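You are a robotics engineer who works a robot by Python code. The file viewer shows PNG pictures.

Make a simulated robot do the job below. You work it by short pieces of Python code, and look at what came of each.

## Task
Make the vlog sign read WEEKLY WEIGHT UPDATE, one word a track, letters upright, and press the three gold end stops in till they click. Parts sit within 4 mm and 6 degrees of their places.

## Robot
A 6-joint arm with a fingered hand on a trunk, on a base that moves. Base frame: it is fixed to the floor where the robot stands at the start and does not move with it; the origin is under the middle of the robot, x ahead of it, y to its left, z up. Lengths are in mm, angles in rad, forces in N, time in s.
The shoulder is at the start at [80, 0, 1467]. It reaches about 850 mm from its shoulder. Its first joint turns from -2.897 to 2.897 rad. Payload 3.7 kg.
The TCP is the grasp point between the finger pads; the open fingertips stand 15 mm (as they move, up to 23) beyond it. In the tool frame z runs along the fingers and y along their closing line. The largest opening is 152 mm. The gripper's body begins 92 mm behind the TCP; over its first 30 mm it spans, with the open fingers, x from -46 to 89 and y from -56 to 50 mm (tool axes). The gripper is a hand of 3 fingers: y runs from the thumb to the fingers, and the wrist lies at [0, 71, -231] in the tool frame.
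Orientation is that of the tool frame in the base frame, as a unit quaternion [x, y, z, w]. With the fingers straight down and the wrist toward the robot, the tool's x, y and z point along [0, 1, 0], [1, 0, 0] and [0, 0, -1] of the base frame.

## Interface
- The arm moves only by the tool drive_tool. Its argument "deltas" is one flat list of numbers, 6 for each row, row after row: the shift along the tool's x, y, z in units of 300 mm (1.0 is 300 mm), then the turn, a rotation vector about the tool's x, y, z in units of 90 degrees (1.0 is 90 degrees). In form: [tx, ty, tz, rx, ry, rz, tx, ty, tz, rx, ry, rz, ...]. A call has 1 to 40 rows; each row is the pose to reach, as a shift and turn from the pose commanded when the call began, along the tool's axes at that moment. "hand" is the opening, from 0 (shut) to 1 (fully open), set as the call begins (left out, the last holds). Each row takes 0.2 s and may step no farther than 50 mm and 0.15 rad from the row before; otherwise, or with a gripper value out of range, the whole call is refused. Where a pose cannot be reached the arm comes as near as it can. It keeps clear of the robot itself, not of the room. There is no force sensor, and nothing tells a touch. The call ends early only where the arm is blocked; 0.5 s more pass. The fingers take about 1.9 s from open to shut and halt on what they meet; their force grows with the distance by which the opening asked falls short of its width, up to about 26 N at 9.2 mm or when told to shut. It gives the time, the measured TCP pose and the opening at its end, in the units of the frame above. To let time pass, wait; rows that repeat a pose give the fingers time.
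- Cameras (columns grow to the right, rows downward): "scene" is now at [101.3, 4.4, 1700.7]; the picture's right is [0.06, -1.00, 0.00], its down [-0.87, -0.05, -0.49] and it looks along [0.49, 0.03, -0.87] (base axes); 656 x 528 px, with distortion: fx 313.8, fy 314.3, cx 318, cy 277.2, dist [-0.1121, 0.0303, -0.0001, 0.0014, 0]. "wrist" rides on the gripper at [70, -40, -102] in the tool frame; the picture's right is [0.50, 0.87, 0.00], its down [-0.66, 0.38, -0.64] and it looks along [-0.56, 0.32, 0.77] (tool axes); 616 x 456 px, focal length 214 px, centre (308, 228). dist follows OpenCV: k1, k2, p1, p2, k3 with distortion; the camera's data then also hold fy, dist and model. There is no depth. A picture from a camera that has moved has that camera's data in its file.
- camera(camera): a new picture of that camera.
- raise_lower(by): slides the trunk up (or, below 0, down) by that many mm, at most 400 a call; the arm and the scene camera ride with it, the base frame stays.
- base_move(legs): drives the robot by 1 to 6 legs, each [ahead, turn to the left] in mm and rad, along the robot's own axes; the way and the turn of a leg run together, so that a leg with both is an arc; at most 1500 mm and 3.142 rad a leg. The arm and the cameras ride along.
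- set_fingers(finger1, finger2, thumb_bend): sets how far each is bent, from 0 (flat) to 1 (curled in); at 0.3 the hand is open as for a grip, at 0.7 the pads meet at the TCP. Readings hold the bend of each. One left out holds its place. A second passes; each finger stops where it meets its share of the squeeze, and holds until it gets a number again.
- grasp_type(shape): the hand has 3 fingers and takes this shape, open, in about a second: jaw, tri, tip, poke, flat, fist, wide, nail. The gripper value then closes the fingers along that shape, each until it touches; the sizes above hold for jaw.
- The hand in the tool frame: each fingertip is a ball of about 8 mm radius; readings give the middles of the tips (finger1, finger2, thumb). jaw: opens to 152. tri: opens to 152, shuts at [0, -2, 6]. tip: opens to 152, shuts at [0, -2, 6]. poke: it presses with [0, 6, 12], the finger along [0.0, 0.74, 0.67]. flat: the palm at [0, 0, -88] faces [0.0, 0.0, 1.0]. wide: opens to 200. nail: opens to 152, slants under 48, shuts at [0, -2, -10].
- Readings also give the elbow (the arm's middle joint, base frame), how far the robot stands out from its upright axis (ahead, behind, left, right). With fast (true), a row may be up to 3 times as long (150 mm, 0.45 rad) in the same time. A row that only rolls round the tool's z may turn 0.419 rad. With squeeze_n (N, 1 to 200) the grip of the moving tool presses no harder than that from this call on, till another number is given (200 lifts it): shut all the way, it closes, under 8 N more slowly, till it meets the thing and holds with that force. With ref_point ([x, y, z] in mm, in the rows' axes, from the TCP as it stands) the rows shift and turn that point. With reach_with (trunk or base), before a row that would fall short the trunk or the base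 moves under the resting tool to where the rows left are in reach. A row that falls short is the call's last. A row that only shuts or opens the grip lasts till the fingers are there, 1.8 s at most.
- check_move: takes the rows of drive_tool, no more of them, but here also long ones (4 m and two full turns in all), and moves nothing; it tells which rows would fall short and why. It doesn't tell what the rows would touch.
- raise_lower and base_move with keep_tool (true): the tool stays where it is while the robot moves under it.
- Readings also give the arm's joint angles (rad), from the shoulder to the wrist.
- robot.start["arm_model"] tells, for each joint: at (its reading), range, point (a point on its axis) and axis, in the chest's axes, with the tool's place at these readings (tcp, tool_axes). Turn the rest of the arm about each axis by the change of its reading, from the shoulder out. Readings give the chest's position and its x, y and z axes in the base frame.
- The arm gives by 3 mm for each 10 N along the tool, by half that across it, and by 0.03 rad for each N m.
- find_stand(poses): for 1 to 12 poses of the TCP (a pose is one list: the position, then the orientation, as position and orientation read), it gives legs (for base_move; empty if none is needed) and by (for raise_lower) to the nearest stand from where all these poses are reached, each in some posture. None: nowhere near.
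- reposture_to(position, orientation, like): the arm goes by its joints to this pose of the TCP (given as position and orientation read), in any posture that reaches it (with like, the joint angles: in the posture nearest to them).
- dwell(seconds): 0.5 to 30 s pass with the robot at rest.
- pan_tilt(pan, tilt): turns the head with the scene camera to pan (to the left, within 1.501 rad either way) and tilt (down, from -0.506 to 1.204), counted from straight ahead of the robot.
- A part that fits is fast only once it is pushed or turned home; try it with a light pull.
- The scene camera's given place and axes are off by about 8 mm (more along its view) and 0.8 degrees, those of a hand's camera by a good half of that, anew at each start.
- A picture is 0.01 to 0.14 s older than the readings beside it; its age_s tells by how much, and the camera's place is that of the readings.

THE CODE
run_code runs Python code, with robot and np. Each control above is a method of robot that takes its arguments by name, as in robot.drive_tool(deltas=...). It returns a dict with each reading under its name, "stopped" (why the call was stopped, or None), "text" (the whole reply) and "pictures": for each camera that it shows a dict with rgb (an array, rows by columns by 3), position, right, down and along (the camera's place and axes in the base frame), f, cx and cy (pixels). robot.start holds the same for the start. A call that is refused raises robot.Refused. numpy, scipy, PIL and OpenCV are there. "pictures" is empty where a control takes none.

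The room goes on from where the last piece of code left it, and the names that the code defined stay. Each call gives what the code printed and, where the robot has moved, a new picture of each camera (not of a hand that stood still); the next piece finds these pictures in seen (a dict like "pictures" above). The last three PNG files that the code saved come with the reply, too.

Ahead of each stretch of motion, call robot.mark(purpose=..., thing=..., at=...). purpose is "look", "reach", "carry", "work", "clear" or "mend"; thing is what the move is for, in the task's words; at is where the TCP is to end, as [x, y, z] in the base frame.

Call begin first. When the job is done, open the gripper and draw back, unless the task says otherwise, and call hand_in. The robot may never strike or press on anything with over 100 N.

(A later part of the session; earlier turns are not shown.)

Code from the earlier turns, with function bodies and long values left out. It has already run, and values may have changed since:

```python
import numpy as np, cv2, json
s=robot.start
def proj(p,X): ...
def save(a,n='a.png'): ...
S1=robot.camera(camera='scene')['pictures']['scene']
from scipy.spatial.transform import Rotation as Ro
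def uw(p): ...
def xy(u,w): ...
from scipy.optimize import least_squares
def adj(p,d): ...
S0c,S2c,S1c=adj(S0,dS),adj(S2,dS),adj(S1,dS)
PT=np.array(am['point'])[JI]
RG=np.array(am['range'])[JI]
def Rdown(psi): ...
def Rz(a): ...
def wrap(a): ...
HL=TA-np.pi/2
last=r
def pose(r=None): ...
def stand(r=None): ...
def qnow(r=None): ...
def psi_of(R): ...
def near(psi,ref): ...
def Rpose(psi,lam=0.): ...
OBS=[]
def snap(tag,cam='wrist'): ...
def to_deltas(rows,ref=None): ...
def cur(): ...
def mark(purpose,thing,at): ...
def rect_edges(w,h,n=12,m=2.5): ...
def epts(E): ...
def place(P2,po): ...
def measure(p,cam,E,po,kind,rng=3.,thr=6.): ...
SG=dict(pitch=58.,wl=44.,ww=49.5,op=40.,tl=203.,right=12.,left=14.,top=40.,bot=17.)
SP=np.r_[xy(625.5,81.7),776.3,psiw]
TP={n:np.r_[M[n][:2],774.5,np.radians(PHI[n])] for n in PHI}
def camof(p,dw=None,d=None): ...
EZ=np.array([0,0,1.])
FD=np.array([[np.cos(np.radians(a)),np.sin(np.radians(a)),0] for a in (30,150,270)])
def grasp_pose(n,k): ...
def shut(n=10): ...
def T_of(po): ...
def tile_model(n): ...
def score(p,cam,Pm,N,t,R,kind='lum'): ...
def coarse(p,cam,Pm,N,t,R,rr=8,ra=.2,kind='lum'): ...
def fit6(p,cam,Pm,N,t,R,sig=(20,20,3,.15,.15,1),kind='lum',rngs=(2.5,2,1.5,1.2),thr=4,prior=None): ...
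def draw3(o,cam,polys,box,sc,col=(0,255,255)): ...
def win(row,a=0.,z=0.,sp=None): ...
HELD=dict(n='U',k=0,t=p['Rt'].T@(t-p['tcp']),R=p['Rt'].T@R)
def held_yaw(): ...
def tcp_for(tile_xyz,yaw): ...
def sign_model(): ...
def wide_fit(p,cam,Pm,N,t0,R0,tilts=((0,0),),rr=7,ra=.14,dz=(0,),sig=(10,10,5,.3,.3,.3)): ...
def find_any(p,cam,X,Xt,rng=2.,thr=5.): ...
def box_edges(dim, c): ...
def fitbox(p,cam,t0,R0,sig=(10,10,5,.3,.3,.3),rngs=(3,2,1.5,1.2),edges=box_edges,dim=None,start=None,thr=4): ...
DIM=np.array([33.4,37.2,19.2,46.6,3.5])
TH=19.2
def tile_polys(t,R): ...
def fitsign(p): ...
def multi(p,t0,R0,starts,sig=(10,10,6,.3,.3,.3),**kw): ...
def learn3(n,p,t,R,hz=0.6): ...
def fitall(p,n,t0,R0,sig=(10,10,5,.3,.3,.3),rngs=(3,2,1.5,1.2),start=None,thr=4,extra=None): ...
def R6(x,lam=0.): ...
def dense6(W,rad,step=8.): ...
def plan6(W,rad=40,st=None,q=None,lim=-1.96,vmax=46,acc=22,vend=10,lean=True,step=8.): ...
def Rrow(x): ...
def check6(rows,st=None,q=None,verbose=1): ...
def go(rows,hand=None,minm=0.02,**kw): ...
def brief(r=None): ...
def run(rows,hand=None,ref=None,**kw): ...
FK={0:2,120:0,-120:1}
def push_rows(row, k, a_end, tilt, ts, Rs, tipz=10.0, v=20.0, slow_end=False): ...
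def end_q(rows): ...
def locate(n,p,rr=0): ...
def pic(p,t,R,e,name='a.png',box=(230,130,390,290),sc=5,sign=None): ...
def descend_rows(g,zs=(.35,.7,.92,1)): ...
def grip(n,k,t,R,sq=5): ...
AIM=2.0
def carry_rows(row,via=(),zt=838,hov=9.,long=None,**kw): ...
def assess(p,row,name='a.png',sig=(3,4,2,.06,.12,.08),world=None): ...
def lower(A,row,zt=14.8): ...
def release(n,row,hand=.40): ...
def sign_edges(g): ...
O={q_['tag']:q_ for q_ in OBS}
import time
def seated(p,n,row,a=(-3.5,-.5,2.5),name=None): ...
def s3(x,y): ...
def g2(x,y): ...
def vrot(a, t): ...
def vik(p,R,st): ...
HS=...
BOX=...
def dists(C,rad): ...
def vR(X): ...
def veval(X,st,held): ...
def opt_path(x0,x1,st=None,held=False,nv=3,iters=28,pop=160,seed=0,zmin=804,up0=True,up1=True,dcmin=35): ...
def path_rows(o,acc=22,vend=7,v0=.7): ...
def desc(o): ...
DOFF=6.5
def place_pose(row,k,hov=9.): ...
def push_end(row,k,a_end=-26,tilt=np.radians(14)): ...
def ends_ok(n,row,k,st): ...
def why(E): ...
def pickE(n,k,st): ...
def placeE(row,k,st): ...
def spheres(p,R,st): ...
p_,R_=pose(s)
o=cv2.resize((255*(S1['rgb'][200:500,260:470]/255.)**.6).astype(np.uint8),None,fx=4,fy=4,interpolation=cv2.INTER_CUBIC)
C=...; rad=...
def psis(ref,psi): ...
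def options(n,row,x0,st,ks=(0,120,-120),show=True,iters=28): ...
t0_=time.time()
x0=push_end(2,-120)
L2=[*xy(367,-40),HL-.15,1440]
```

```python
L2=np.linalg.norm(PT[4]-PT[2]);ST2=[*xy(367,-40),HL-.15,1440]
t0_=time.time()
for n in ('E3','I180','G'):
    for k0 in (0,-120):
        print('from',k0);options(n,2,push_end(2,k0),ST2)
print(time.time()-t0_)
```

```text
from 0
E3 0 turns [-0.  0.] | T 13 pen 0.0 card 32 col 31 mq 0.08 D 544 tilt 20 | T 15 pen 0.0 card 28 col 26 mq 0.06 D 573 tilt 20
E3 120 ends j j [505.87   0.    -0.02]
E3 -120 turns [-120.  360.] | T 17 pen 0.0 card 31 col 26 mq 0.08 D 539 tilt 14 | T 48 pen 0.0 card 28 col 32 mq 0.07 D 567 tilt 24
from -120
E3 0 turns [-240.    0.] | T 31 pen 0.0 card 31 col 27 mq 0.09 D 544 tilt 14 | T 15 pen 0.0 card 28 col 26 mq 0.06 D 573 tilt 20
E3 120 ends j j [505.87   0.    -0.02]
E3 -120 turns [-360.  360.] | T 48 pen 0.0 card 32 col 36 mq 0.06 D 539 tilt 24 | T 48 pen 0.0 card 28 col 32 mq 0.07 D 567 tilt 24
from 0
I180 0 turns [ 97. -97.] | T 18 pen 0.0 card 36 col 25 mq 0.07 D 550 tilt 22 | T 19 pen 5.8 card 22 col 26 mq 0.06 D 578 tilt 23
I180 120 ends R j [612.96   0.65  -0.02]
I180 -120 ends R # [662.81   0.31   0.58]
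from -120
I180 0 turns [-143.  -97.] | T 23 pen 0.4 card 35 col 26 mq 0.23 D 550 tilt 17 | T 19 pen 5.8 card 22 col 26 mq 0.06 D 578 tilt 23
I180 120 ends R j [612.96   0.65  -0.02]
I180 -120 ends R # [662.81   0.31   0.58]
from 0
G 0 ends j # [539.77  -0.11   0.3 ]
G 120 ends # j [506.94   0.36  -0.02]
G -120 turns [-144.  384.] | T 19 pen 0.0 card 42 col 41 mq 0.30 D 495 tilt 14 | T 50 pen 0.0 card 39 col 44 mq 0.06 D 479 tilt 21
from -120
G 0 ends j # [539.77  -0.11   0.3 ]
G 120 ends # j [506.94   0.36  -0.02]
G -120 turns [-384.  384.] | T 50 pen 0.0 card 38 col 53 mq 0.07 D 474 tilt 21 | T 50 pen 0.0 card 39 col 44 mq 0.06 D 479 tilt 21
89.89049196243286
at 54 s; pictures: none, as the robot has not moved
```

```python
def turn_to(x0,x1,st=None):
    st=st or stand();qa,qb=[vik(np.array(x[:3]),R6(np.r_[x,0,0][:6]),st)[0] for x in (x0,x1)]
    x1=np.array(x1,float);x1[3]=near(x1[3],x0[3]-(qb[0]-qa[0])-((qb[5]-qa[5])+.5*(qb[3]-qa[3])));return x1
def cur6():
    p,R=pose();z=R[:,2];ax=np.cross([0,0,-1.],z);s_=np.linalg.norm(ax);v=ax/(s_+1e-12)*np.arcsin(min(1,s_))
    return np.r_[p,psi_of(Ro.from_rotvec(-v).as_matrix()@R),v[:2]]
def go(rows,hand=None,minm=0.015,dcm=15,**kw):
    R=Ro.from_rotvec(rows[:,3:]).as_matrix();q,D,r_,el,Wp=vik(rows[:,:3],R,stand())
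    dc=min(dists(*spheres(x[:3],Rx,stand())[:2]) for x,Rx in zip(rows,R));mq=np.minimum(q-RG[:,0],RG[:,1]-q)[:,[0,1,3,4,5]].min()
    dq=np.abs(np.diff(np.vstack([qnow(),q]),axis=0)).max()
    t=robot.check_move(deltas=to_deltas(rows))['text']
    print(f'rows {len(rows)} D {D.max():.0f} mq {mq:.2f} dq {dq:.2f} card {dc:.0f}',end=' | ')
    assert D.max()<606 and mq>minm and dq<.5 and dc>dcm and t.startswith('every row'),t
    r=run(rows,hand,**kw);R=pose()[1]
    print('   miss',np.round(pose()[0]-rows[-1][:3],1),np.round(np.degrees(Ro.from_matrix(R@Rrow(rows[-1]).T).as_rotvec()),2))
    assert not r['stopped'],r['stopped']
    return r
def push(n,row,k,S_,a_end=-26,slow_end=False,label=None):
    r1,e_=push_rows(row,k,a_end,np.radians(14),S_['ts'],S_['Rs'],slow_end=slow_end)
    mark("work",label or "letter "+n[0],r1[-1]);go(r1)
    p=snap(n+'_pushed');ts,Rs,i1=fitsign(p);wc=ts+Rs@[0,(2-row)*SG['pitch'],0]
    t,R,info,e=fitall(p,n,wc+Rs@[a_end-16.7,0,12.8],Rs,sig=(4,2,1,.02,.02,.05),rngs=(4,3,2,1.5));top=Rs.T@(t-wc)
    print('  pushed',n,np.round(top,2),np.round(np.degrees(Ro.from_matrix(Rs.T@R).as_rotvec()),1),info)
    return dict(ok=abs(top[0]-a_end+16.7)<3 and info['inl']>.4*info['of'],top=top,o=pic(p,t,R,e,None,box=(200,120,420,290),sc=4,sign=(ts,Rs)))
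def to_hover(n,k,h=40,hand=None,dcm=15,**kw):
    g=grasp_pose(n,k);x0=cur6();g=turn_to(x0,g+[0,0,h,0]);o=opt_path(x0,g,**kw);print(desc(o));assert o['pen']<8
    mark("reach","letter "+n[0],g-[0,0,h,0]);go(path_rows(o),hand,dcm=dcm);return snap(n+'_hover')
S_=seated(O['W1_rel'],'W1',2)
P_=push('W1',2,-120,S_);save(P_['o'],'b.png')
if P_['ok']:
    p=to_hover('E3',120);t,R,e,info=locate('E3',p,rr=6);pic(p,t,R,e,box=(200,90,420,290))
```

```text
seat W1 top [-1.28  0.33 12.79] rot [ 0.1 -0.3  0.5] {'n': 150, 'inl': 141, 'of': 155, 'med': 0.18}
rows 5 D 492 mq -0.07 dq 0.18 card 333 | Traceback (most recent call last):
  File "code55", line 30, in <module>
    P_=push('W1',2,-120,S_);save(P_['o'],'b.png')
  File "code55", line 21, in push
    mark("work",label or "letter "+n[0],r1[-1]);go(r1)
                                                ~~^^^^
  File "code55", line 14, in go
    assert D.max()<606 and mq>minm and dq<.5 and dc>dcm and t.startswith('every row'),t
           ^^^^^^^^^^^^^^^^^^^^^^^^^^^^^^^^^^^^^^^^^^^^^^^^^^^^^^^^^^^^^^^^^^^^^^^^^^
AssertionError: every row is in reach
fingertips at the last pose, as now bent (base frame): [[994.0, 133.0, 799.0], [1037.0, 182.0, 786.0], [1059.0, 121.0, 799.0]]
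at 54 s; pictures: scene, wrist
```

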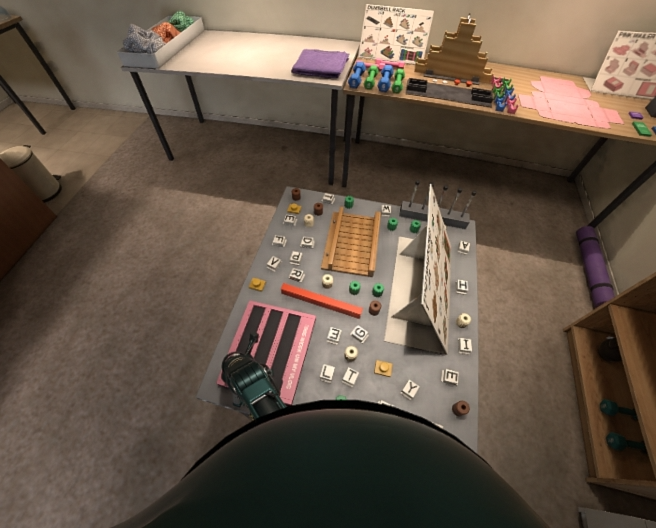

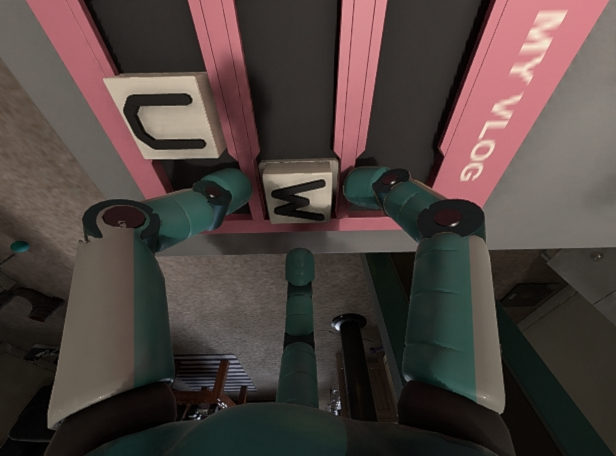

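```python
def push_rows(row,k,a_end,tilt,ts,Rs,tipz=10.,v=19.,slow_end=False):
    p,R=pose();tip=np.array(last['fingertips'][FK[k]],float);f=FD[FK[k]];tip=f*(tip@f)+[0,0,5.8]
    wc=ts+Rs@[0,(2-row)*SG['pitch'],0];s0=Rs.T@(p+R@tip-wc);psi=psi_of(R);a1=a_end+8
    tail=[a1+6,a1+2.5,a1] if slow_end else [a1+3,a1]
    n=max(1,int(np.ceil((s0[0]-13-tail[0])/v)));aa=np.r_[s0[0]-3.5,np.linspace(s0[0]-13,tail[0],n+1),tail[1:]];best=None
    for dy in (0,5,-5,10,-10,15,-15):
        W=[]
        for i,a in enumerate(aa):
            g=min(1,(i+1)/2) if abs(dy)<6 else min(1,(i+1)/2);gy=min(1,(i+1)/(2 if abs(dy)<6 else 3 if abs(dy)<11 else 4))
            tv=Rs[:,1]*tilt*g;x=np.r_[0,0,0,psi+np.radians(dy)*gy,tv[0],tv[1]]
            x[:3]=wc+Rs@[a,s0[1]*(1-g),tipz]-R6(x)@tip;W.append(x)
        E=veval(np.array(W),stand(),False);sc_=min(E['mq'].min(),.04)-max(0,E['D'].max()-602)*.01
        if best is None or sc_>best[0]+.003: best=(sc_,W,dy)
    W=best[1];print('push yaw',best[2],end=' ')
    return np.array([np.r_[x[:3],Ro.from_matrix(R6(x)).as_rotvec()] for x in W]),W[-1]
P_=push('W1',2,-120,S_);save(P_['o'],'b.png')
if P_['ok']:
    p=to_hover('E3',120);t,R,e,info=locate('E3',p,rr=6);pic(p,t,R,e,box=(200,90,420,290))
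```

```text
push yaw 15 rows 6 D 495 mq 0.03 dq 0.25 card 339 | t 55.4  uwz [635.1 134.6] 799.2 psi -27.0 tilt 13.9 tips [[33.7, 19.1, 6.0], [-33.7, 19.2, 6.2], [0.0, -38.1, 6.9]] chest [839.0, 524.0, 1439.5]
   miss [-1.7  0.  -1. ] [ 0.07 -0.11 -0.45]
  pushed W1 [-44.28  -0.42  13.11] [-0.4 -0.6  3. ] {'n': 148, 'inl': 110, 'of': 155, 'med': 0.21}
T 30 pen 0.0 card 32 col 104 mq 0.06 D 554 tilt 22
rows 32 D 554 mq 0.06 dq 0.19 card 32 | Traceback (most recent call last):
  File "code56", line 19, in <module>
    p=to_hover('E3',120);t,R,e,info=locate('E3',p,rr=6);pic(p,t,R,e,box=(200,90,420,290))
  File "code55", line 28, in to_hover
    mark("reach","letter "+n[0],g-[0,0,h,0]);go(path_rows(o),hand,dcm=dcm);return snap(n+'_hover')
                                             ~~^^^^^^^^^^^^^^^^^^^^^^^^^^^
  File "code55", line 14, in go
    assert D.max()<606 and mq>minm and dq<.5 and dc>dcm and t.startswith('every row'),t
           ^^^^^^^^^^^^^^^^^^^^^^^^^^^^^^^^^^^^^^^^^^^^^^^^^^^^^^^^^^^^^^^^^^^^^^^^^^
AssertionError: would fall short: row 25, 26, 27, 28, 29, 30, 31, 32 (row 25: joint 5 at its end (1 is at the shoulder); short by 17.0 mm and 4.765 rad; another posture of the arm reaches the last pose; with reach_with the robot looks for a place from which the rows are in reach)
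fingertips at the last pose, as now bent (base frame): [[489.0, 199.0, 809.0], [511.0, 135.0, 809.0], [446.0, 148.0, 809.0]]
at 55 s; pictures: scene, wrist, b.png
```

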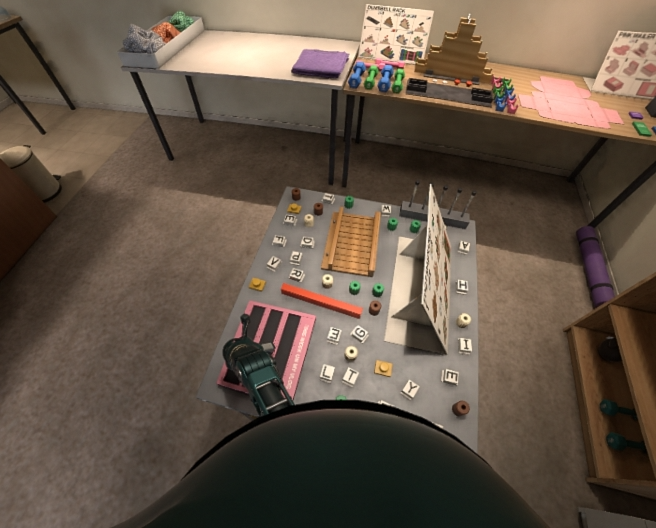

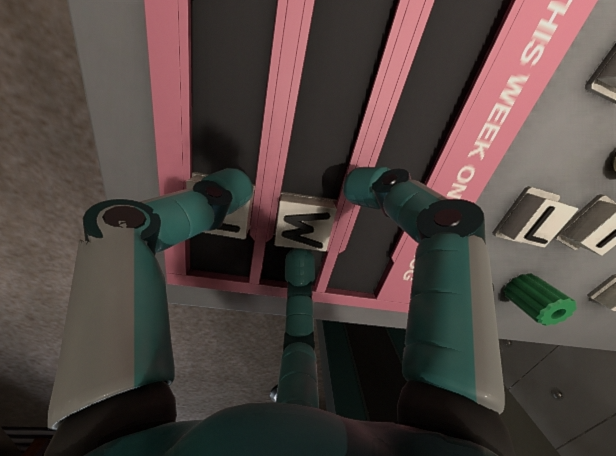

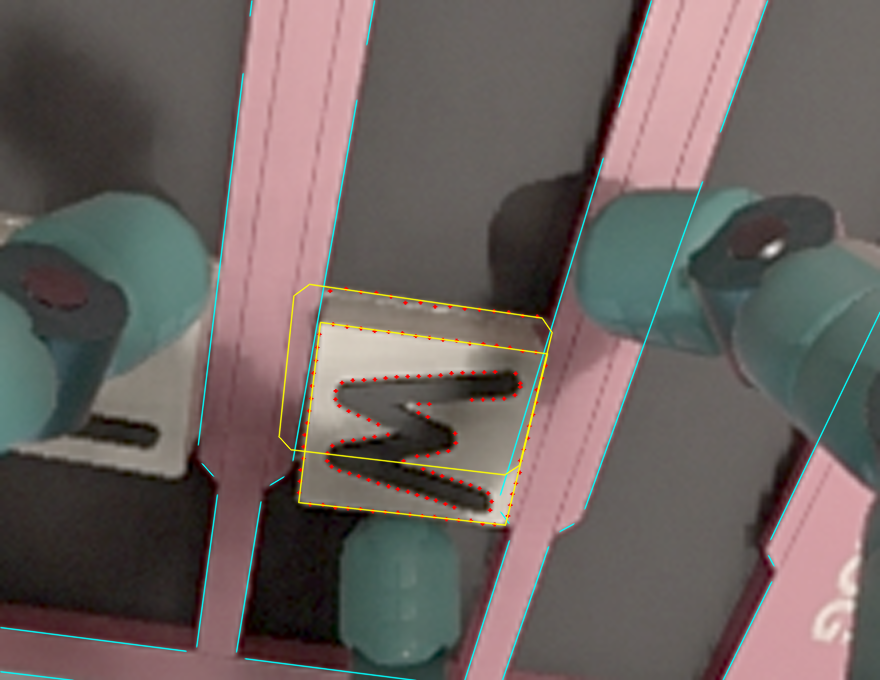

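```python
def to_deltas(rows,ref=None):
    p,R=ref or pose();out=[];prev=np.zeros(3)
    for x in rows:
        Rn=Rpose(*x[3:5]) if len(x)<=5 else Ro.from_rotvec(x[3:6]).as_matrix()
        v=Ro.from_matrix(R.T@Rn).as_rotvec();a=np.linalg.norm(v)
        if a>1e-6:
            v2=v-v/a*2*np.pi
            if np.linalg.norm(v2-prev)<np.linalg.norm(v-prev): v=v2
        prev=v;out+=list(R.T@(x[:3]-p)/300)+list(v/(np.pi/2))
    return [float(v) for v in out]
p=to_hover('E3',120);t,R,e,info=locate('E3',p,rr=6);pic(p,t,R,e,box=(200,90,420,290))
```

```text
T 30 pen 0.0 card 32 col 104 mq 0.06 D 554 tilt 22
rows 32 D 554 mq 0.06 dq 0.19 card 32 | t 62.1  uwz [ 85.1 222.9] 814.9 psi -161.0 tilt 0.3 tips [[33.7, 19.1, 6.0], [-33.7, 19.2, 6.2], [0.0, -38.1, 6.9]] chest [838.9, 524.0, 1439.5]
   miss [ 0.5 -0.1  1.4] [-0.04 -0.25 -0.04]
E3 uw [ 86.9 227.8] yaw 77.4 z 773.0 moved [2.6 1.2] -1.6 48 85 0.3
at 62 s; pictures: scene, wrist, a.png
```

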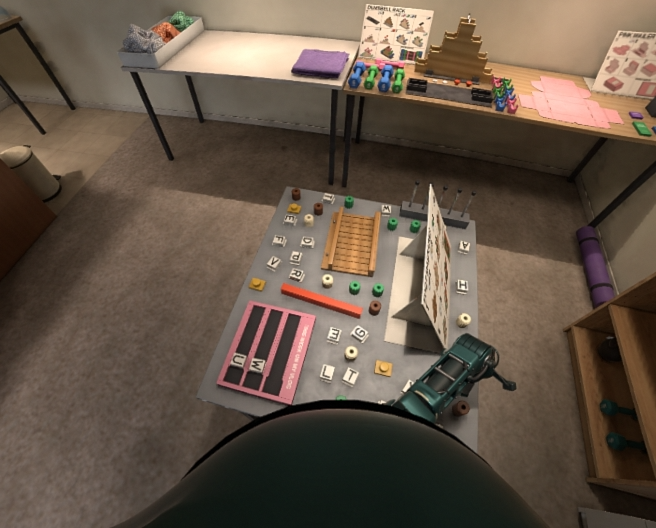

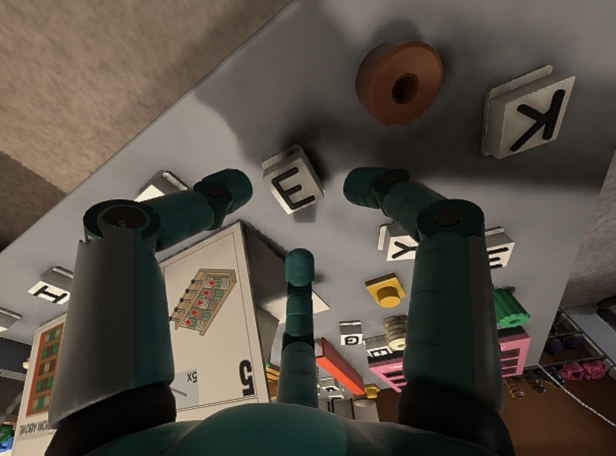

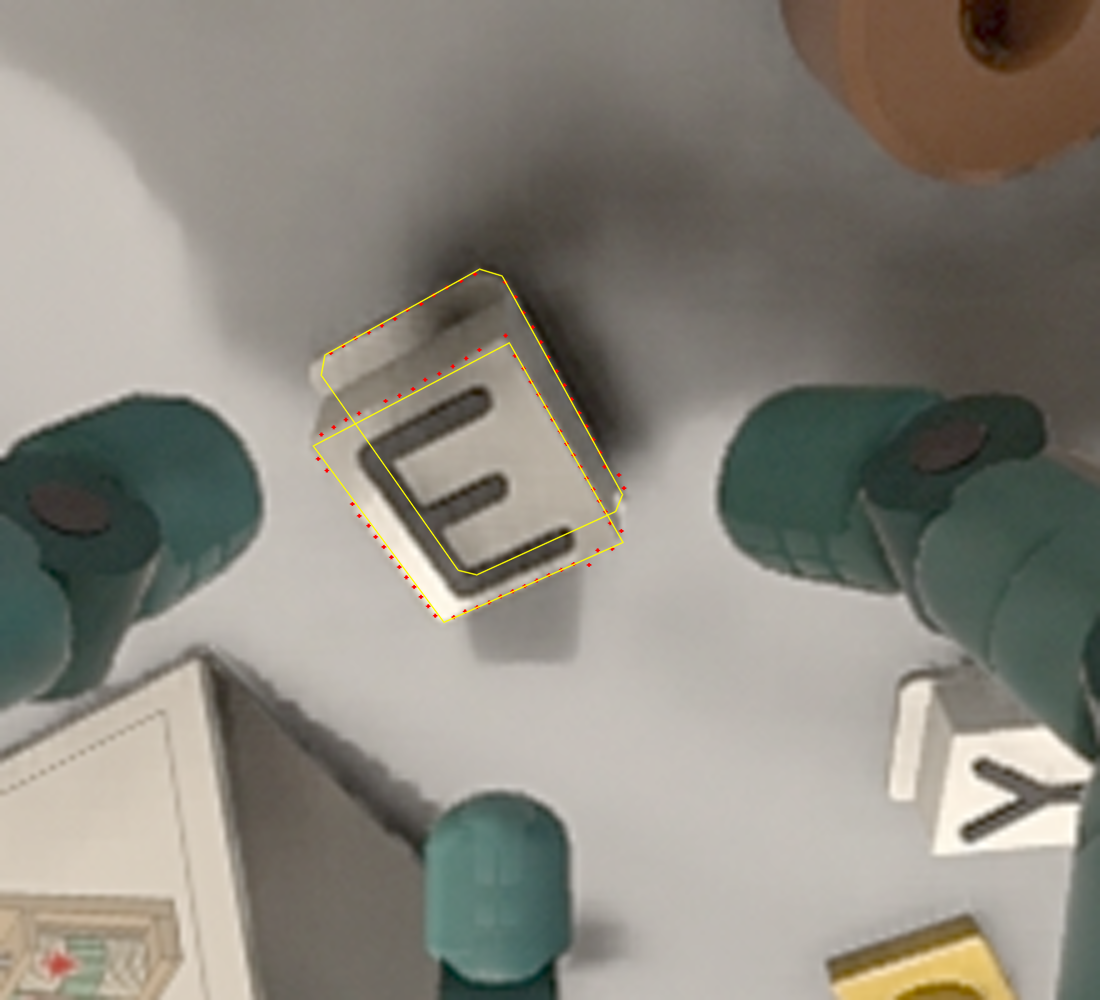

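```python
for tag,n in (('E3_hover','E3'),('E3_hover','K'),('W1_hover','W1'),('U_hover','U'),('W1_down','W1'),('U_down','U')):
    q_={x['tag']:x for x in OBS}[tag];out=multi(q_,*T_of(TP[n]),[((0,0,0),(0,0,0)),((0,0,2),(0,0,0)),((1,1,2),(0,0,0)),((-1,-1,2),(0,0,0))],sig=(6,6,5,.003,.003,.2))
    _,t,R,info,e=out[0];print(tag,n,np.round(uw(t),1),round(t[2],1),info['inl'],info['n'],info['med'])
```

```text
E3_hover E3 [ 84.9 227. ] 776.0 68 82 0.15
E3_hover K [125.4  68. ] 765.7 51 74 0.26
W1_hover W1 [446.2  78.9] 774.9 53 71 0.19
U_hover U [320.7  61.7] 774.7 70 94 0.11
W1_down W1 [446.5  79.2] 775.2 70 75 0.09
U_down U [320.7  62. ] 773.8 65 85 0.19
at 62 s; pictures: none, as the robot has not moved
```

```python
def locate(n,p,rr=0):
    cam=camof(p);t,R=T_of(TP[n]);dist=np.linalg.norm(cam['position']-t);dim=DIM+np.array([1,1,0,1,0])*np.clip((dist-80)/130,0,1)*.8
    if rr:
        P2,N=epts(rect_edges(33.8,37.6));t,R=coarse(p,cam,np.c_[P2,np.zeros(len(P2))],np.c_[N,np.zeros(len(N))],t,R,rr,.14)
    out=multi(p,t,R,[((0,0,0),(0,0,0)),((1,1,0),(0,0,.03)),((-1,-1,0),(0,0,-.03)),((1,-1,0),(0,0,0)),((-1,1,0),(0,0,0))],sig=(6,6,.35,.003,.003,.2),dim=dim)
    _,t,R,info,e=out[0];po=np.r_[t[:2],TP[n][2],np.arctan2(R[1,0],R[0,0])];mv=po[:2]-TP[n][:2]
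    print('  ',n,'uw',np.round(uw(po),1),'yaw %.1f'%np.degrees(po[3]),'z %.1f'%t[2],'moved',np.round(mv,1),'%.1f'%np.degrees(wrap(po[3]-TP[n][3])),info['inl'],info['n'],info['med'])
    info['mv']=np.linalg.norm(mv);TP[n]=po;return t,R,e,info
def grasp_pose(n,k):
    t=TP[n];return np.r_[t[:2]+DOFF*np.array([np.cos(t[3]),np.sin(t[3])]),t[2]+1.1,t[3]+np.radians(k)]
def descend_grip(n,k,dcm=15,shift=(0,0)):
    g=grasp_pose(n,k);g[:2]+=shift;go(descend_rows(g,(.25,.62,.9,1)),dcm=dcm)
    p=snap(n+'_down');t,R,e,info=locate(n,p);tt=p['Rt'].T@(t-p['tcp']);f=FD[FK[k]];d,l=-(tt@f),tt@np.cross(EZ,f)
    print('   in hand: ahead %.1f side %.1f z %.1f'%(d,l,tt[2]),'letter',learn3(n,p,t,R));o1=pic(p,t,R,e,None)
    if not(3.5<d<10 and abs(l)<3.5 and info['inl']>35): save(o1);raise RuntimeError('check the grasp')
    o2=grip(n,k,t,R);save(np.hstack([o1,o2]),'a.png')
def carry(n,row,**kw):
    x0=cur6();g=turn_to(x0,tcp_for(win(row,AIM,TH+8),SP[3]));o=opt_path(x0,g,held=True,**kw);print(desc(o));assert o['pen']<8
    mark("carry","letter "+n[0],g-[0,0,13,0]);go(path_rows(o,vend=6),dcm=10);p=snap(n+'_over');return assess(p,row,name='b.png')
TP['E3'][2]=773.3
locate('E3',OBS[-1]);descend_grip('E3',120)
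A_=carry('E3',2)
```

```text
E3 uw [ 86.  227.8] yaw 77.6 z 773.6 moved [-0.8  0.1] 0.3 66 83 0.15
rows 4 D 581 mq 0.49 dq 0.09 card 29 | t 63.2  uwz [ 85. 223.] 774.3 psi -162.4 tilt 0.3 tips [[33.7, 19.1, 6.0], [-33.7, 19.2, 6.2], [0.0, -38.1, 6.9]] chest [838.5, 523.9, 1439.5]
   miss [-1.5 -1.4 -0.1] [ 0.2   0.28 -0.08]
   E3 uw [ 84.1 228. ] yaw 78.0 z 773.2 moved [-1.9  0.2] 0.3 61 84 0.21
   in hand: ahead 5.0 side -0.7 z 1.1 letter 89
t 64.5  uwz [ 85.2 223.1] 774.7 psi -162.3 tilt 0.4 tips [[16.6, 10.3, 3.1], [-25.9, 14.5, 6.0], [0.0, -28.2, 6.4]] chest [838.7, 524.0, 1439.5]
held [-3.42 -1.24  1.62] moved [ 1.4 -1.6 -0.1] [-0.5 -0.1 -0.1] {'n': 143, 'inl': 120, 'of': 183, 'med': 0.1} r [19.5 29.7 28.2] rc 18.1
T 14 pen 0.0 card 27 col 90 mq 0.15 D 582 tilt 0
rows 16 D 573 mq 0.15 dq 0.22 card 27 | t 68.1  uwz [627.6  73.6] 805.5 psi -160.5 tilt 0.1 tips [[16.6, 10.3, 3.1], [-25.9, 14.5, 6.0], [0.0, -28.2, 6.4]] chest [838.5, 524.1, 1439.5]
   miss [0.9 1.9 1.3] [ 0.09 -0.07  0.25]
  sign shift [-0.53 -2.37 -1.61] [ 0.02  0.03 -0.09] 227 0.12 | in tool [-5.88 -1.02  2.91] {'n': 129, 'inl': 114, 'of': 183, 'med': 0.16}
  tile bottom rel window (a,b,z) [2.88 0.06 9.58] rot [-1.1 -1.1 -0.2]
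at 68 s; pictures: scene, wrist, a.png, b.png
```

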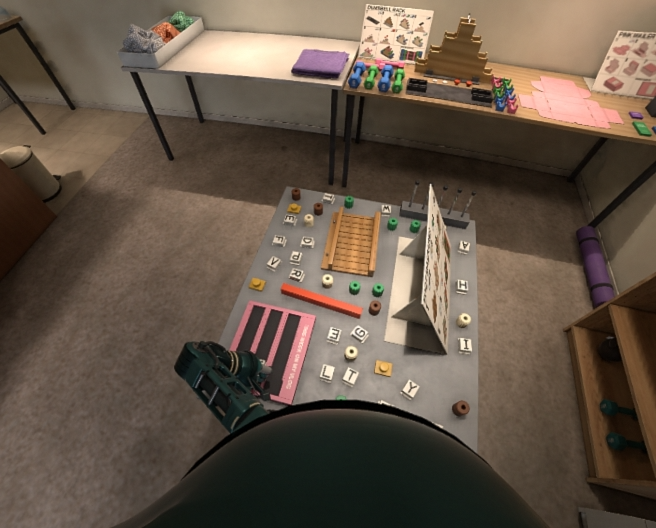

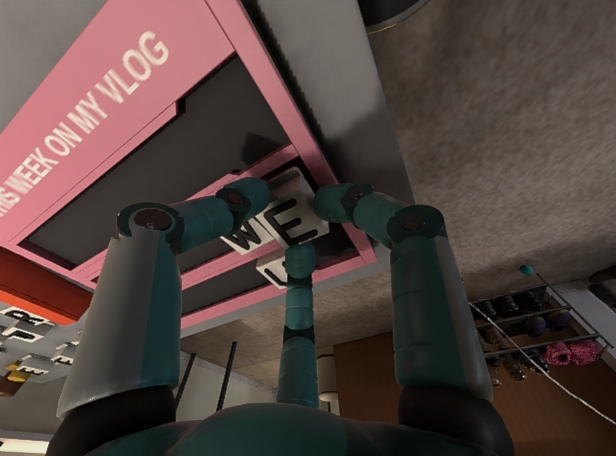

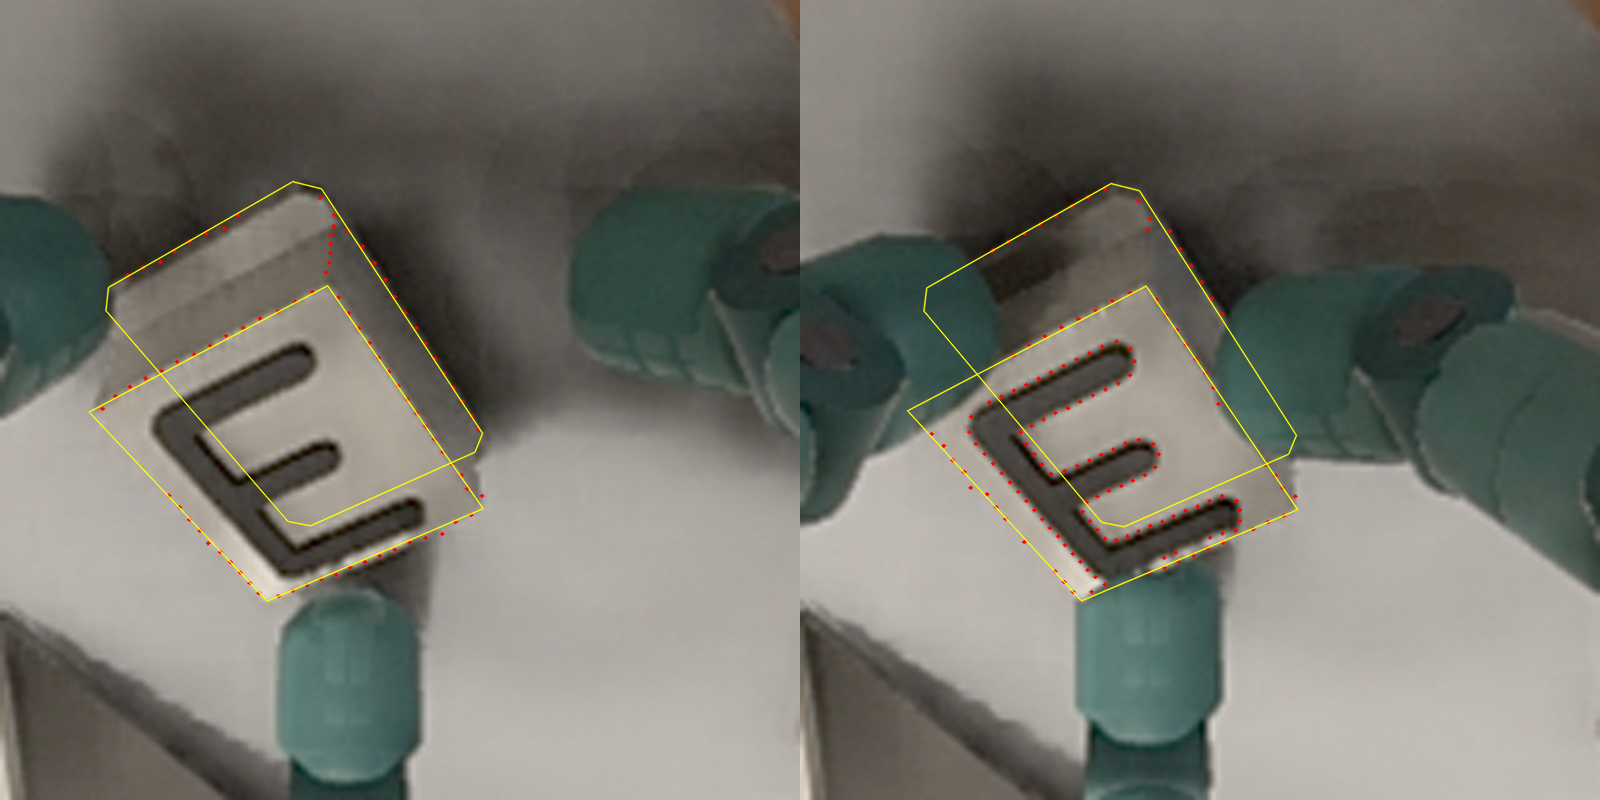

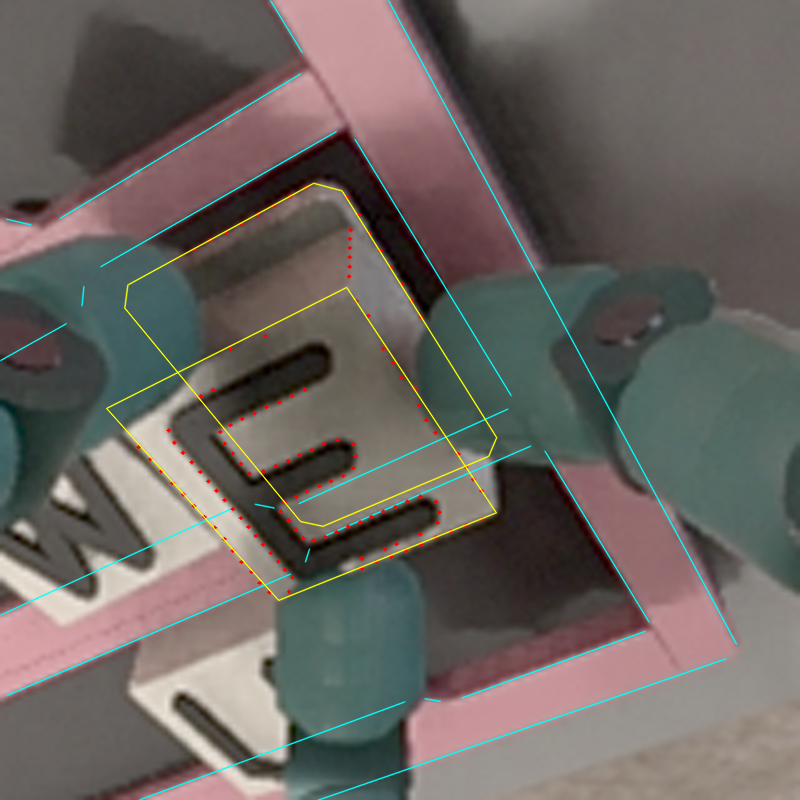

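```python
def assess(p,row,name='a.png',sig=(3,4,1.,.05,.12,.08),free=False):
    n=HELD['n'];k=HELD['k'];ts,Rs,i1=fitsign(p);f=FD[FK[k]];lat=np.cross(EZ,f)
    sides=[i for i in range(3) if i!=FK[k]];mid=p['tips'][sides].mean(0)
    def ex(t,R):
        m=R.T@(p['tcp']+p['Rt']@mid-t);return [m[1]/.45]
    t0,R0=p['tcp']+p['Rt']@HELD['t'],p['Rt']@HELD['R'];out=[]
    for dt,dr in (((0,0,0),(0,0,0)),((-2,0,0),(0,-.08,0)),((2,0,0),(0,.05,0)),((0,1.5,0),(0,0,0)),((0,-1.5,0),(0,0,0)))+((((0,0,3),(.1,0,0)),((0,0,3),(-.1,0,0))) if free else ()):
        t,R,i2,e=fitall(p,n,t0,R0,sig=(3,4,3,.15,.15,.08) if free else sig,start=(t0+R0@np.array(dt,float),R0@Ro.from_rotvec(dr).as_matrix()),extra=None if free else ex);out.append((i2['inl'],t,R,i2,e))
    _,t,R,i2,e=max(out,key=lambda o:o[0])
    wc=ts+Rs@[0,(2-row)*SG['pitch'],0];off=Rs.T@(t+R@[0,0,-TH]-wc);rv=np.degrees(Ro.from_matrix(Rs.T@R).as_rotvec())
    print('  sign shift',np.round(Rz(SP[3]).T@(ts-SP[:3]),2),np.round(np.degrees(Ro.from_matrix(Rz(SP[3]).T@Rs).as_rotvec()),2),i1['n'],i1['med'],'| in tool',np.round(p['Rt'].T@(t-p['tcp']),2),i2,'finger mid %.2f'%(ex(t,R)[0]*.45))
    print('  tile bottom rel window (a,b,z)',np.round(off,2),'rot',np.round(rv,1))
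    o=pic(p,t,R,e,name,sign=(ts,Rs));tt=p['Rt'].T@(t-p['tcp'])
    return dict(off=off,rv=rv,t=t,R=R,ts=ts,Rs=Rs,i1=i1,i2=i2,o=o,wc=wc,tt=tt,Rt=p['Rt'].T@R)
def seat_push(n,row,k,A,a_end=-26,slow_end=False):
    assert A['i2']['inl']>.42*A['i2']['of'] and np.abs(A['off'][:2]-[AIM,0]).max()<7 and np.abs(A['rv']).max()<7,'odd pose over the window'
    HELD.update(t=A['tt'],R=A['Rt'])
    go(lower(A,row,zt=max(14.8,A['tt'][2]+TH-6.6)));B=assess(snap(n+'_in'),row,name=None,free=True);save(np.hstack([A['o'],B['o']]),'b.png')
    assert B['off'][2]<-2.2 and abs(B['rv'][0])<3.5,'not in the window'
    S=release(n,row);save(S['o'],'c.png');assert S['ok'],'not seated'
    Pp=push(n,row,k,S,a_end,slow_end);save(np.hstack([S['o'][:680],Pp['o']]),'c.png');assert Pp['ok'],'push'
    return Pp
A_=assess(OBS[-1],2,name=None)
P_=seat_push('E3',2,120,A_)
```

```text
sign shift [-0.53 -2.37 -1.61] [ 0.02  0.03 -0.09] 227 0.12 | in tool [-5.7  -1.11  2.66] {'n': 129, 'inl': 113, 'of': 183, 'med': 0.15} finger mid 1.33
  tile bottom rel window (a,b,z) [3.01 0.31 9.83] rot [-0.9 -1.2 -0.3]
rows 4 D 545 mq 0.23 dq 0.04 card 382 | t 69.2  uwz [628.3  74.1] 791.3 psi -160.5 tilt 0.3 tips [[16.6, 10.3, 3.1], [-25.0, 14.1, 5.2], [0.1, -28.8, 7.3]] chest [837.4, 524.7, 1440.1]
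   miss [0.5 0.3 2.2] [-0.04 -0.25 -0.21]
  sign shift [-0.8  -1.96 -0.26] [-0.04  0.11 -0.12] 204 0.11 | in tool [-4.45 -3.79 -2.1 ] {'n': 140, 'inl': 99, 'of': 183, 'med': 0.21} finger mid 0.38
  tile bottom rel window (a,b,z) [ 2.33 -0.4  -0.75] rot [-8.4 -0.8  0.9]
Traceback (most recent call last):
  File "code60", line 25, in <module>
    P_=seat_push('E3',2,120,A_)
  File "code60", line 20, in seat_push
    assert B['off'][2]<-2.2 and abs(B['rv'][0])<3.5,'not in the window'
           ^^^^^^^^^^^^^^^^^^^^^^^^^^^^^^^^^^^^^^^^
AssertionError: not in the window
at 69 s; pictures: scene, wrist, b.png
```

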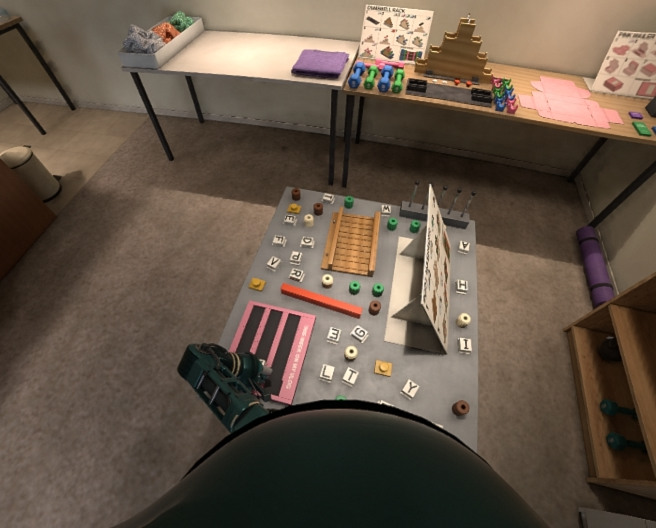

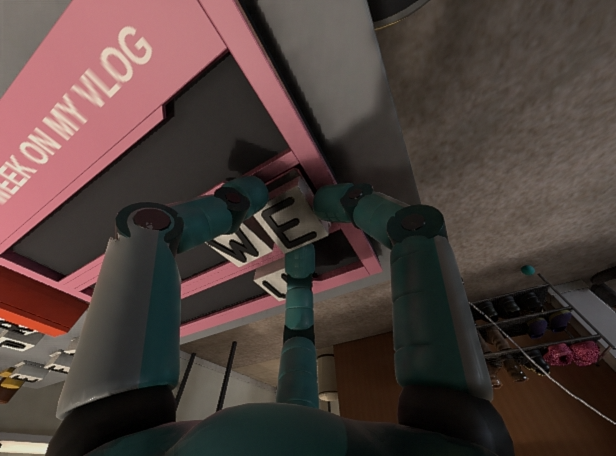

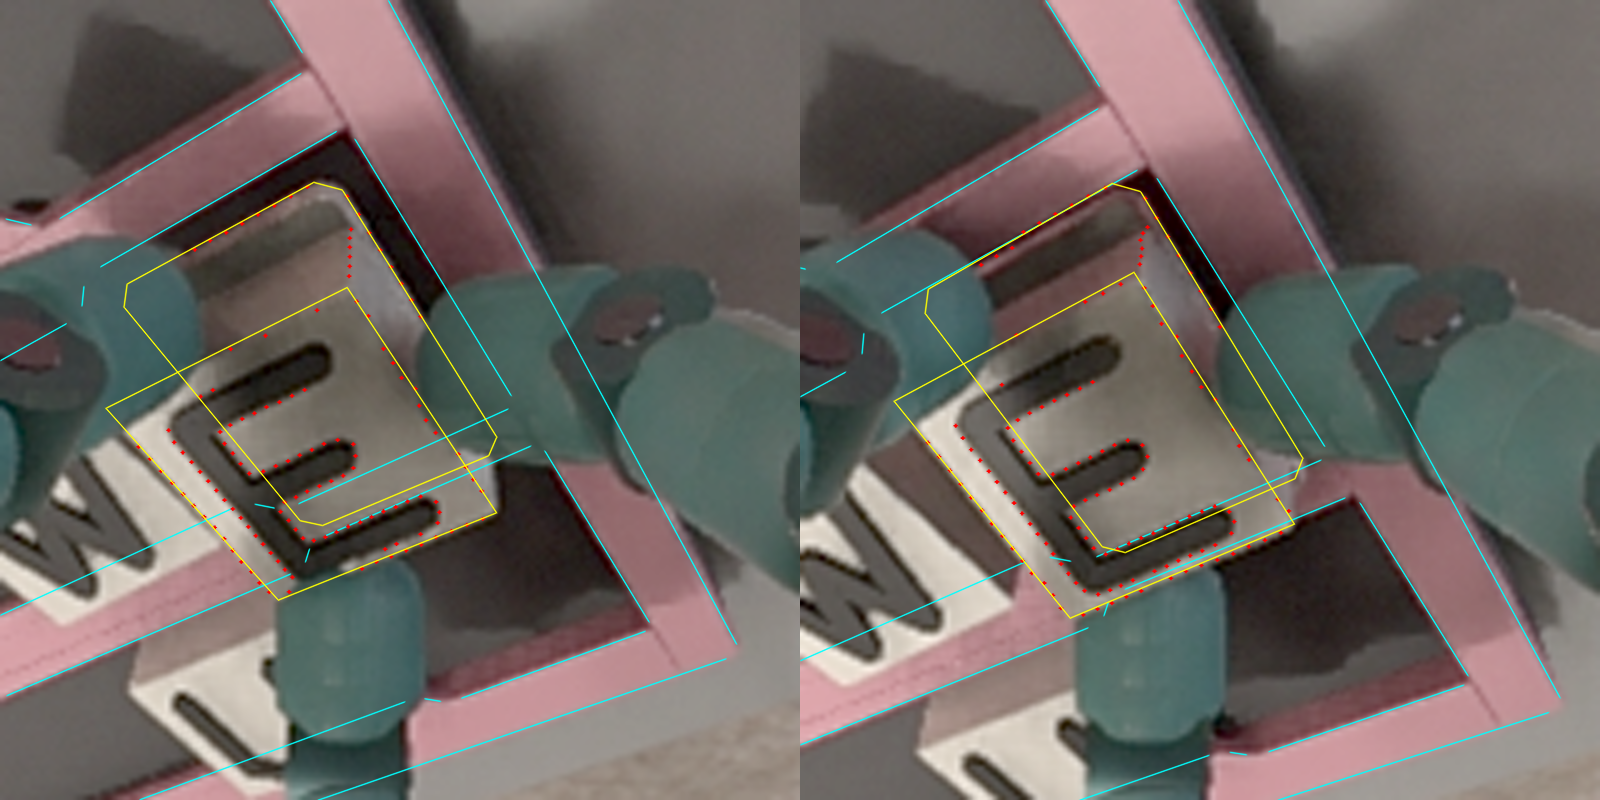

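```python
p0,R0=pose();Rs=Rz(SP[3]);rv=Ro.from_matrix(R0).as_rotvec()
tgt=p0+Rs@[0,3.0,1.2]
mark("mend","letter E",tgt)
go(np.array([np.r_[p0+Rs@[0,1.2,1.2],rv],np.r_[tgt,rv]]))
B=assess(snap('E3_in2'),2,name='a.png',free=True)
```

```text
rows 2 D 543 mq 0.26 dq 0.01 card 382 | t 70.0  uwz [627.4  75.6] 792.1 psi -160.4 tilt 0.5 tips [[16.6, 10.3, 3.1], [-24.6, 14.8, 5.8], [0.1, -28.8, 7.3]] chest [837.9, 525.4, 1439.0]
   miss [ 1.8 -1.8 -0.4] [-0.13 -0.19  0.09]
  sign shift [ 0.3  -0.86  0.75] [-0.21  0.06 -0.  ] 204 0.14 | in tool [-2.59 -3.19 -1.53] {'n': 144, 'inl': 108, 'of': 183, 'med': 0.25} finger mid -0.01
  tile bottom rel window (a,b,z) [ 1.82 -0.67 -1.46] rot [-9.5 -1.2  1.4]
at 70 s; pictures: scene, wrist, a.png
```

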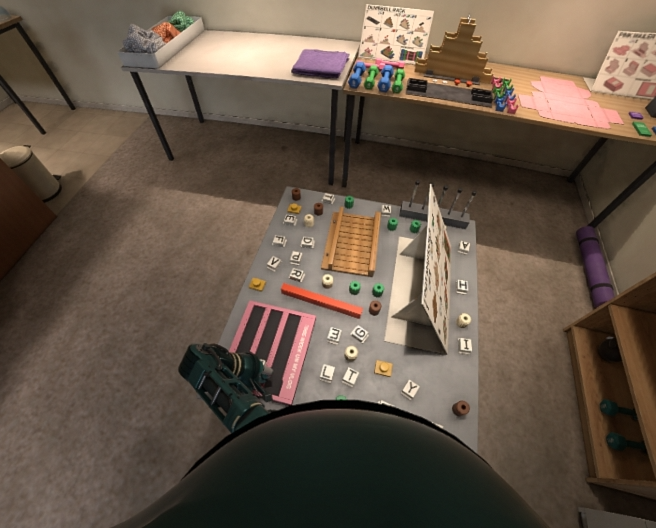

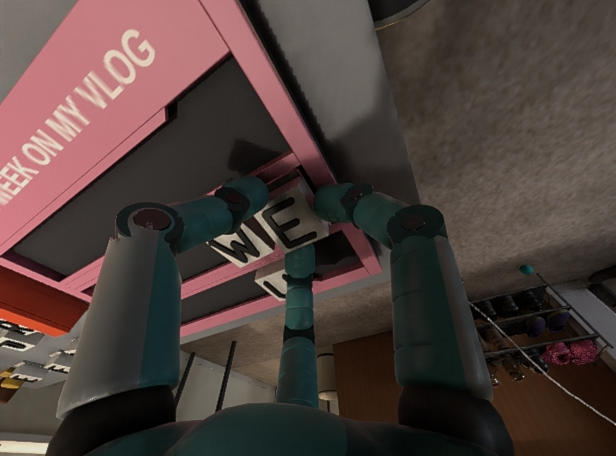

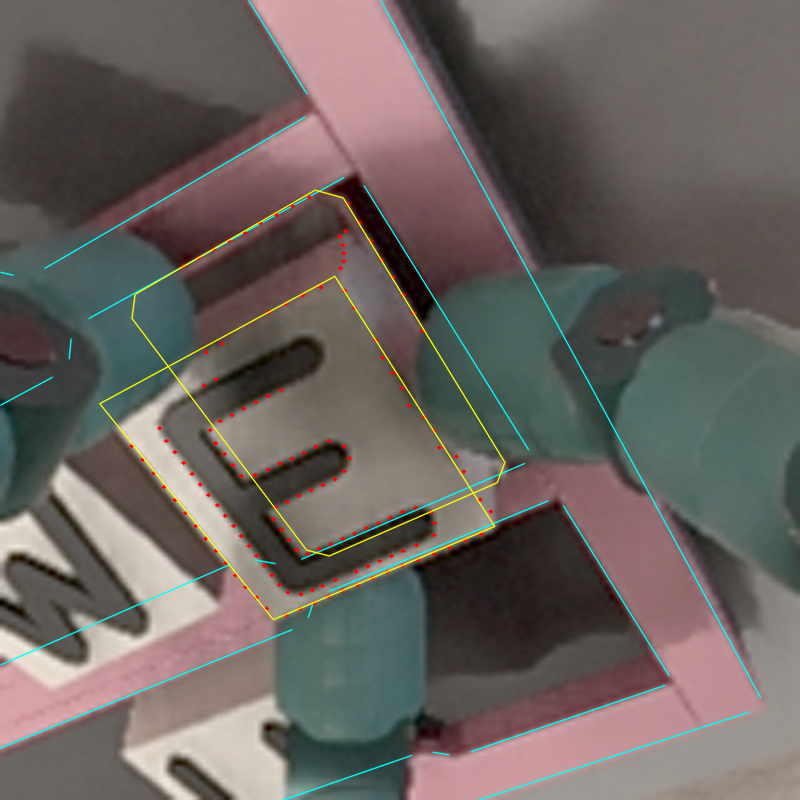

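```python
O={x['tag']:x for x in OBS}
save(np.hstack([cv2.resize((255*(O[t]['rgb'][155:260,245:345]/255.)**.5).astype(np.uint8),None,fx=8,fy=8,interpolation=cv2.INTER_CUBIC) for t in ('E3_over','E3_in2')]))
tags=['sign0','sign1','sign2','U_rel','U_pushed','W1_over','W1_in','W1_rel','W1_pushed','E3_over','E3_in','E3_in2','E3_hover']
seen_t={'U_pushed':['U'],'W1_over':['U'],'W1_in':['U'],'W1_rel':['U'],'W1_pushed':['W'],'E3_over':['U','W'],'E3_in':['U','W'],'E3_in2':['U','W']}
TS={'U':np.array([-42.9,-58.5,12.3,0.]),'W':np.array([-44.3,-.4,12.3,.05])}
def cal2(tags,iters=3):
    global CAL
    CS={}
    for t in tags:
        ts,Rs,_=fitsign(O[t]);c=camof(O[t]);CS[t]=dict(c,position=Rs.T@(c['position']-ts),right=Rs.T@c['right'],down=Rs.T@c['down'],along=Rs.T@c['along'])
    ks=['ww','op','tl','right','left','top','bot','ch'];x=np.r_[[SG[k] for k in ks],33.7,37.6,12.3,0,0,TS['U'][[0,1,3]],TS['W'][[0,1,3]],np.zeros(6*len(tags))];Z=np.zeros(4)
    for it in range(iters):
        data=[];g=dict(SG);g.update(zip(ks,x[:8]))
        for i,t in enumerate(tags):
            c=adj(CS[t],x[19+6*i:25+6*i]);e,n,ok,y=measure(O[t],c,sign_edges(g),Z,'pink',1.5,12);data.append((i,'s',e,n,ok))
            for nm in seen_t.get(t,[]):
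                j=13 if nm=='U' else 16;e,n,ok,y=measure(O[t],c,rect_edges(x[8],x[9],16),np.r_[x[j:j+2],x[10],x[j+2]],'lum',[3,2,1.5][it],10);data.append((i,nm,e,n,ok))
        def rs(x,split=False):
            g=dict(SG);g.update(zip(ks,x[:8]));Ps=epts(sign_edges(g))[0];Pt=epts(rect_edges(x[8],x[9],16))[0];cs=[adj(CS[t],x[19+6*i:25+6*i]) for i,t in enumerate(tags)];out=[]
            for i,nm,e,n,ok in data:
                if nm=='s': X=place(Ps[ok],Z);be=x[11]
                else: j=13 if nm=='U' else 16;X=place(Pt[ok],np.r_[x[j:j+2],x[10],x[j+2]]);be=x[12]
                out.append(((proj(cs[i],X)-e[ok])*n[ok]).sum(1)-be)
            if split: return out
            r_=np.concatenate(out)/.2;return np.r_[np.sign(r_)*np.sqrt(np.log1p(r_**2)),(x[19:].reshape(-1,6)/[3,3,3,.02,.02,.02]).ravel()]
        so=least_squares(rs,x,x_scale='jac',max_nfev=10);x=so.x
    sd=np.sqrt(np.diag(np.linalg.inv(so.jac.T@so.jac)))
    print(dict(zip(ks,np.round(x[:8],2))),'tile w,h,z,bias',np.round(x[8:13],2),np.round(sd[8:13],2),np.round(x[13:19],3))
    print([(tags[d[0]],d[1],len(o),round(float(np.median(np.abs(o))),2)) for d,o in zip(data,rs(x,True)) if len(o)])
    for i,t in enumerate(tags): print(t,np.round(x[19+6*i:25+6*i],3))
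    CAL=(ks,x);return x
t0_=time.time();x=cal2(tags);print(time.time()-t0_)
```

```text
{'ww': np.float64(50.19), 'op': np.float64(41.26), 'tl': np.float64(204.11), 'right': np.float64(11.4), 'left': np.float64(11.38), 'top': np.float64(38.65), 'bot': np.float64(14.61), 'ch': np.float64(1.82)} tile w,h,z,bias [33.66 37.57 11.37  0.26  0.18] [0.04 0.05 0.03 0.01 0.04] [-44.199 -57.405  -0.004 -43.92   -0.037   0.055]
[('sign0', 's', 425, 0.07), ('sign1', 's', 362, 0.07), ('sign2', 's', 380, 0.07), ('U_rel', 's', 254, 0.07), ('U_pushed', 's', 257, 0.11), ('U_pushed', 'U', 40, 0.11), ('W1_over', 's', 137, 0.1), ('W1_over', 'U', 64, 0.1), ('W1_in', 's', 137, 0.08), ('W1_in', 'U', 64, 0.1), ('W1_rel', 's', 152, 0.13), ('W1_rel', 'U', 64, 0.1), ('W1_pushed', 's', 240, 0.09), ('W1_pushed', 'W', 45, 0.24), ('E3_over', 's', 223, 0.08), ('E3_over', 'U', 34, 0.08), ('E3_over', 'W', 35, 0.08), ('E3_in', 's', 199, 0.07), ('E3_in', 'U', 34, 0.09), ('E3_in', 'W', 42, 0.07), ('E3_in2', 's', 198, 0.07), ('E3_in2', 'U', 34, 0.08), ('E3_in2', 'W', 43, 0.07), ('E3_hover', 's', 70, 0.11)]
sign0 [ 0.074  0.017 -0.158 -0.     0.001 -0.   ]
sign1 [-0.04  -0.     0.013 -0.     0.001 -0.   ]
sign2 [ 0.052  0.04   0.211 -0.     0.     0.   ]
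U_rel [ 0.1   -0.086  0.144 -0.001  0.    -0.   ]
U_pushed [ 0.227  0.083  0.138 -0.     0.     0.   ]
W1_over [ 0.383 -0.544 -0.289 -0.001 -0.002 -0.001]
W1_in [ 0.416 -0.614 -0.342 -0.002 -0.002 -0.001]
W1_rel [ 0.366 -0.592 -0.334 -0.002 -0.003  0.   ]
W1_pushed [ 0.09  -0.582 -0.184 -0.001 -0.    -0.   ]
E3_over [-0.128 -0.025 -0.059 -0.001 -0.     0.   ]
E3_in [-0.188 -0.24  -0.012 -0.002 -0.     0.   ]
E3_in2 [-0.235 -0.425  0.061 -0.002 -0.     0.   ]
E3_hover [ 0.272 -1.342 -0.414 -0.002 -0.001  0.001]
25.816423177719116
at 70 s; pictures: a.png
```

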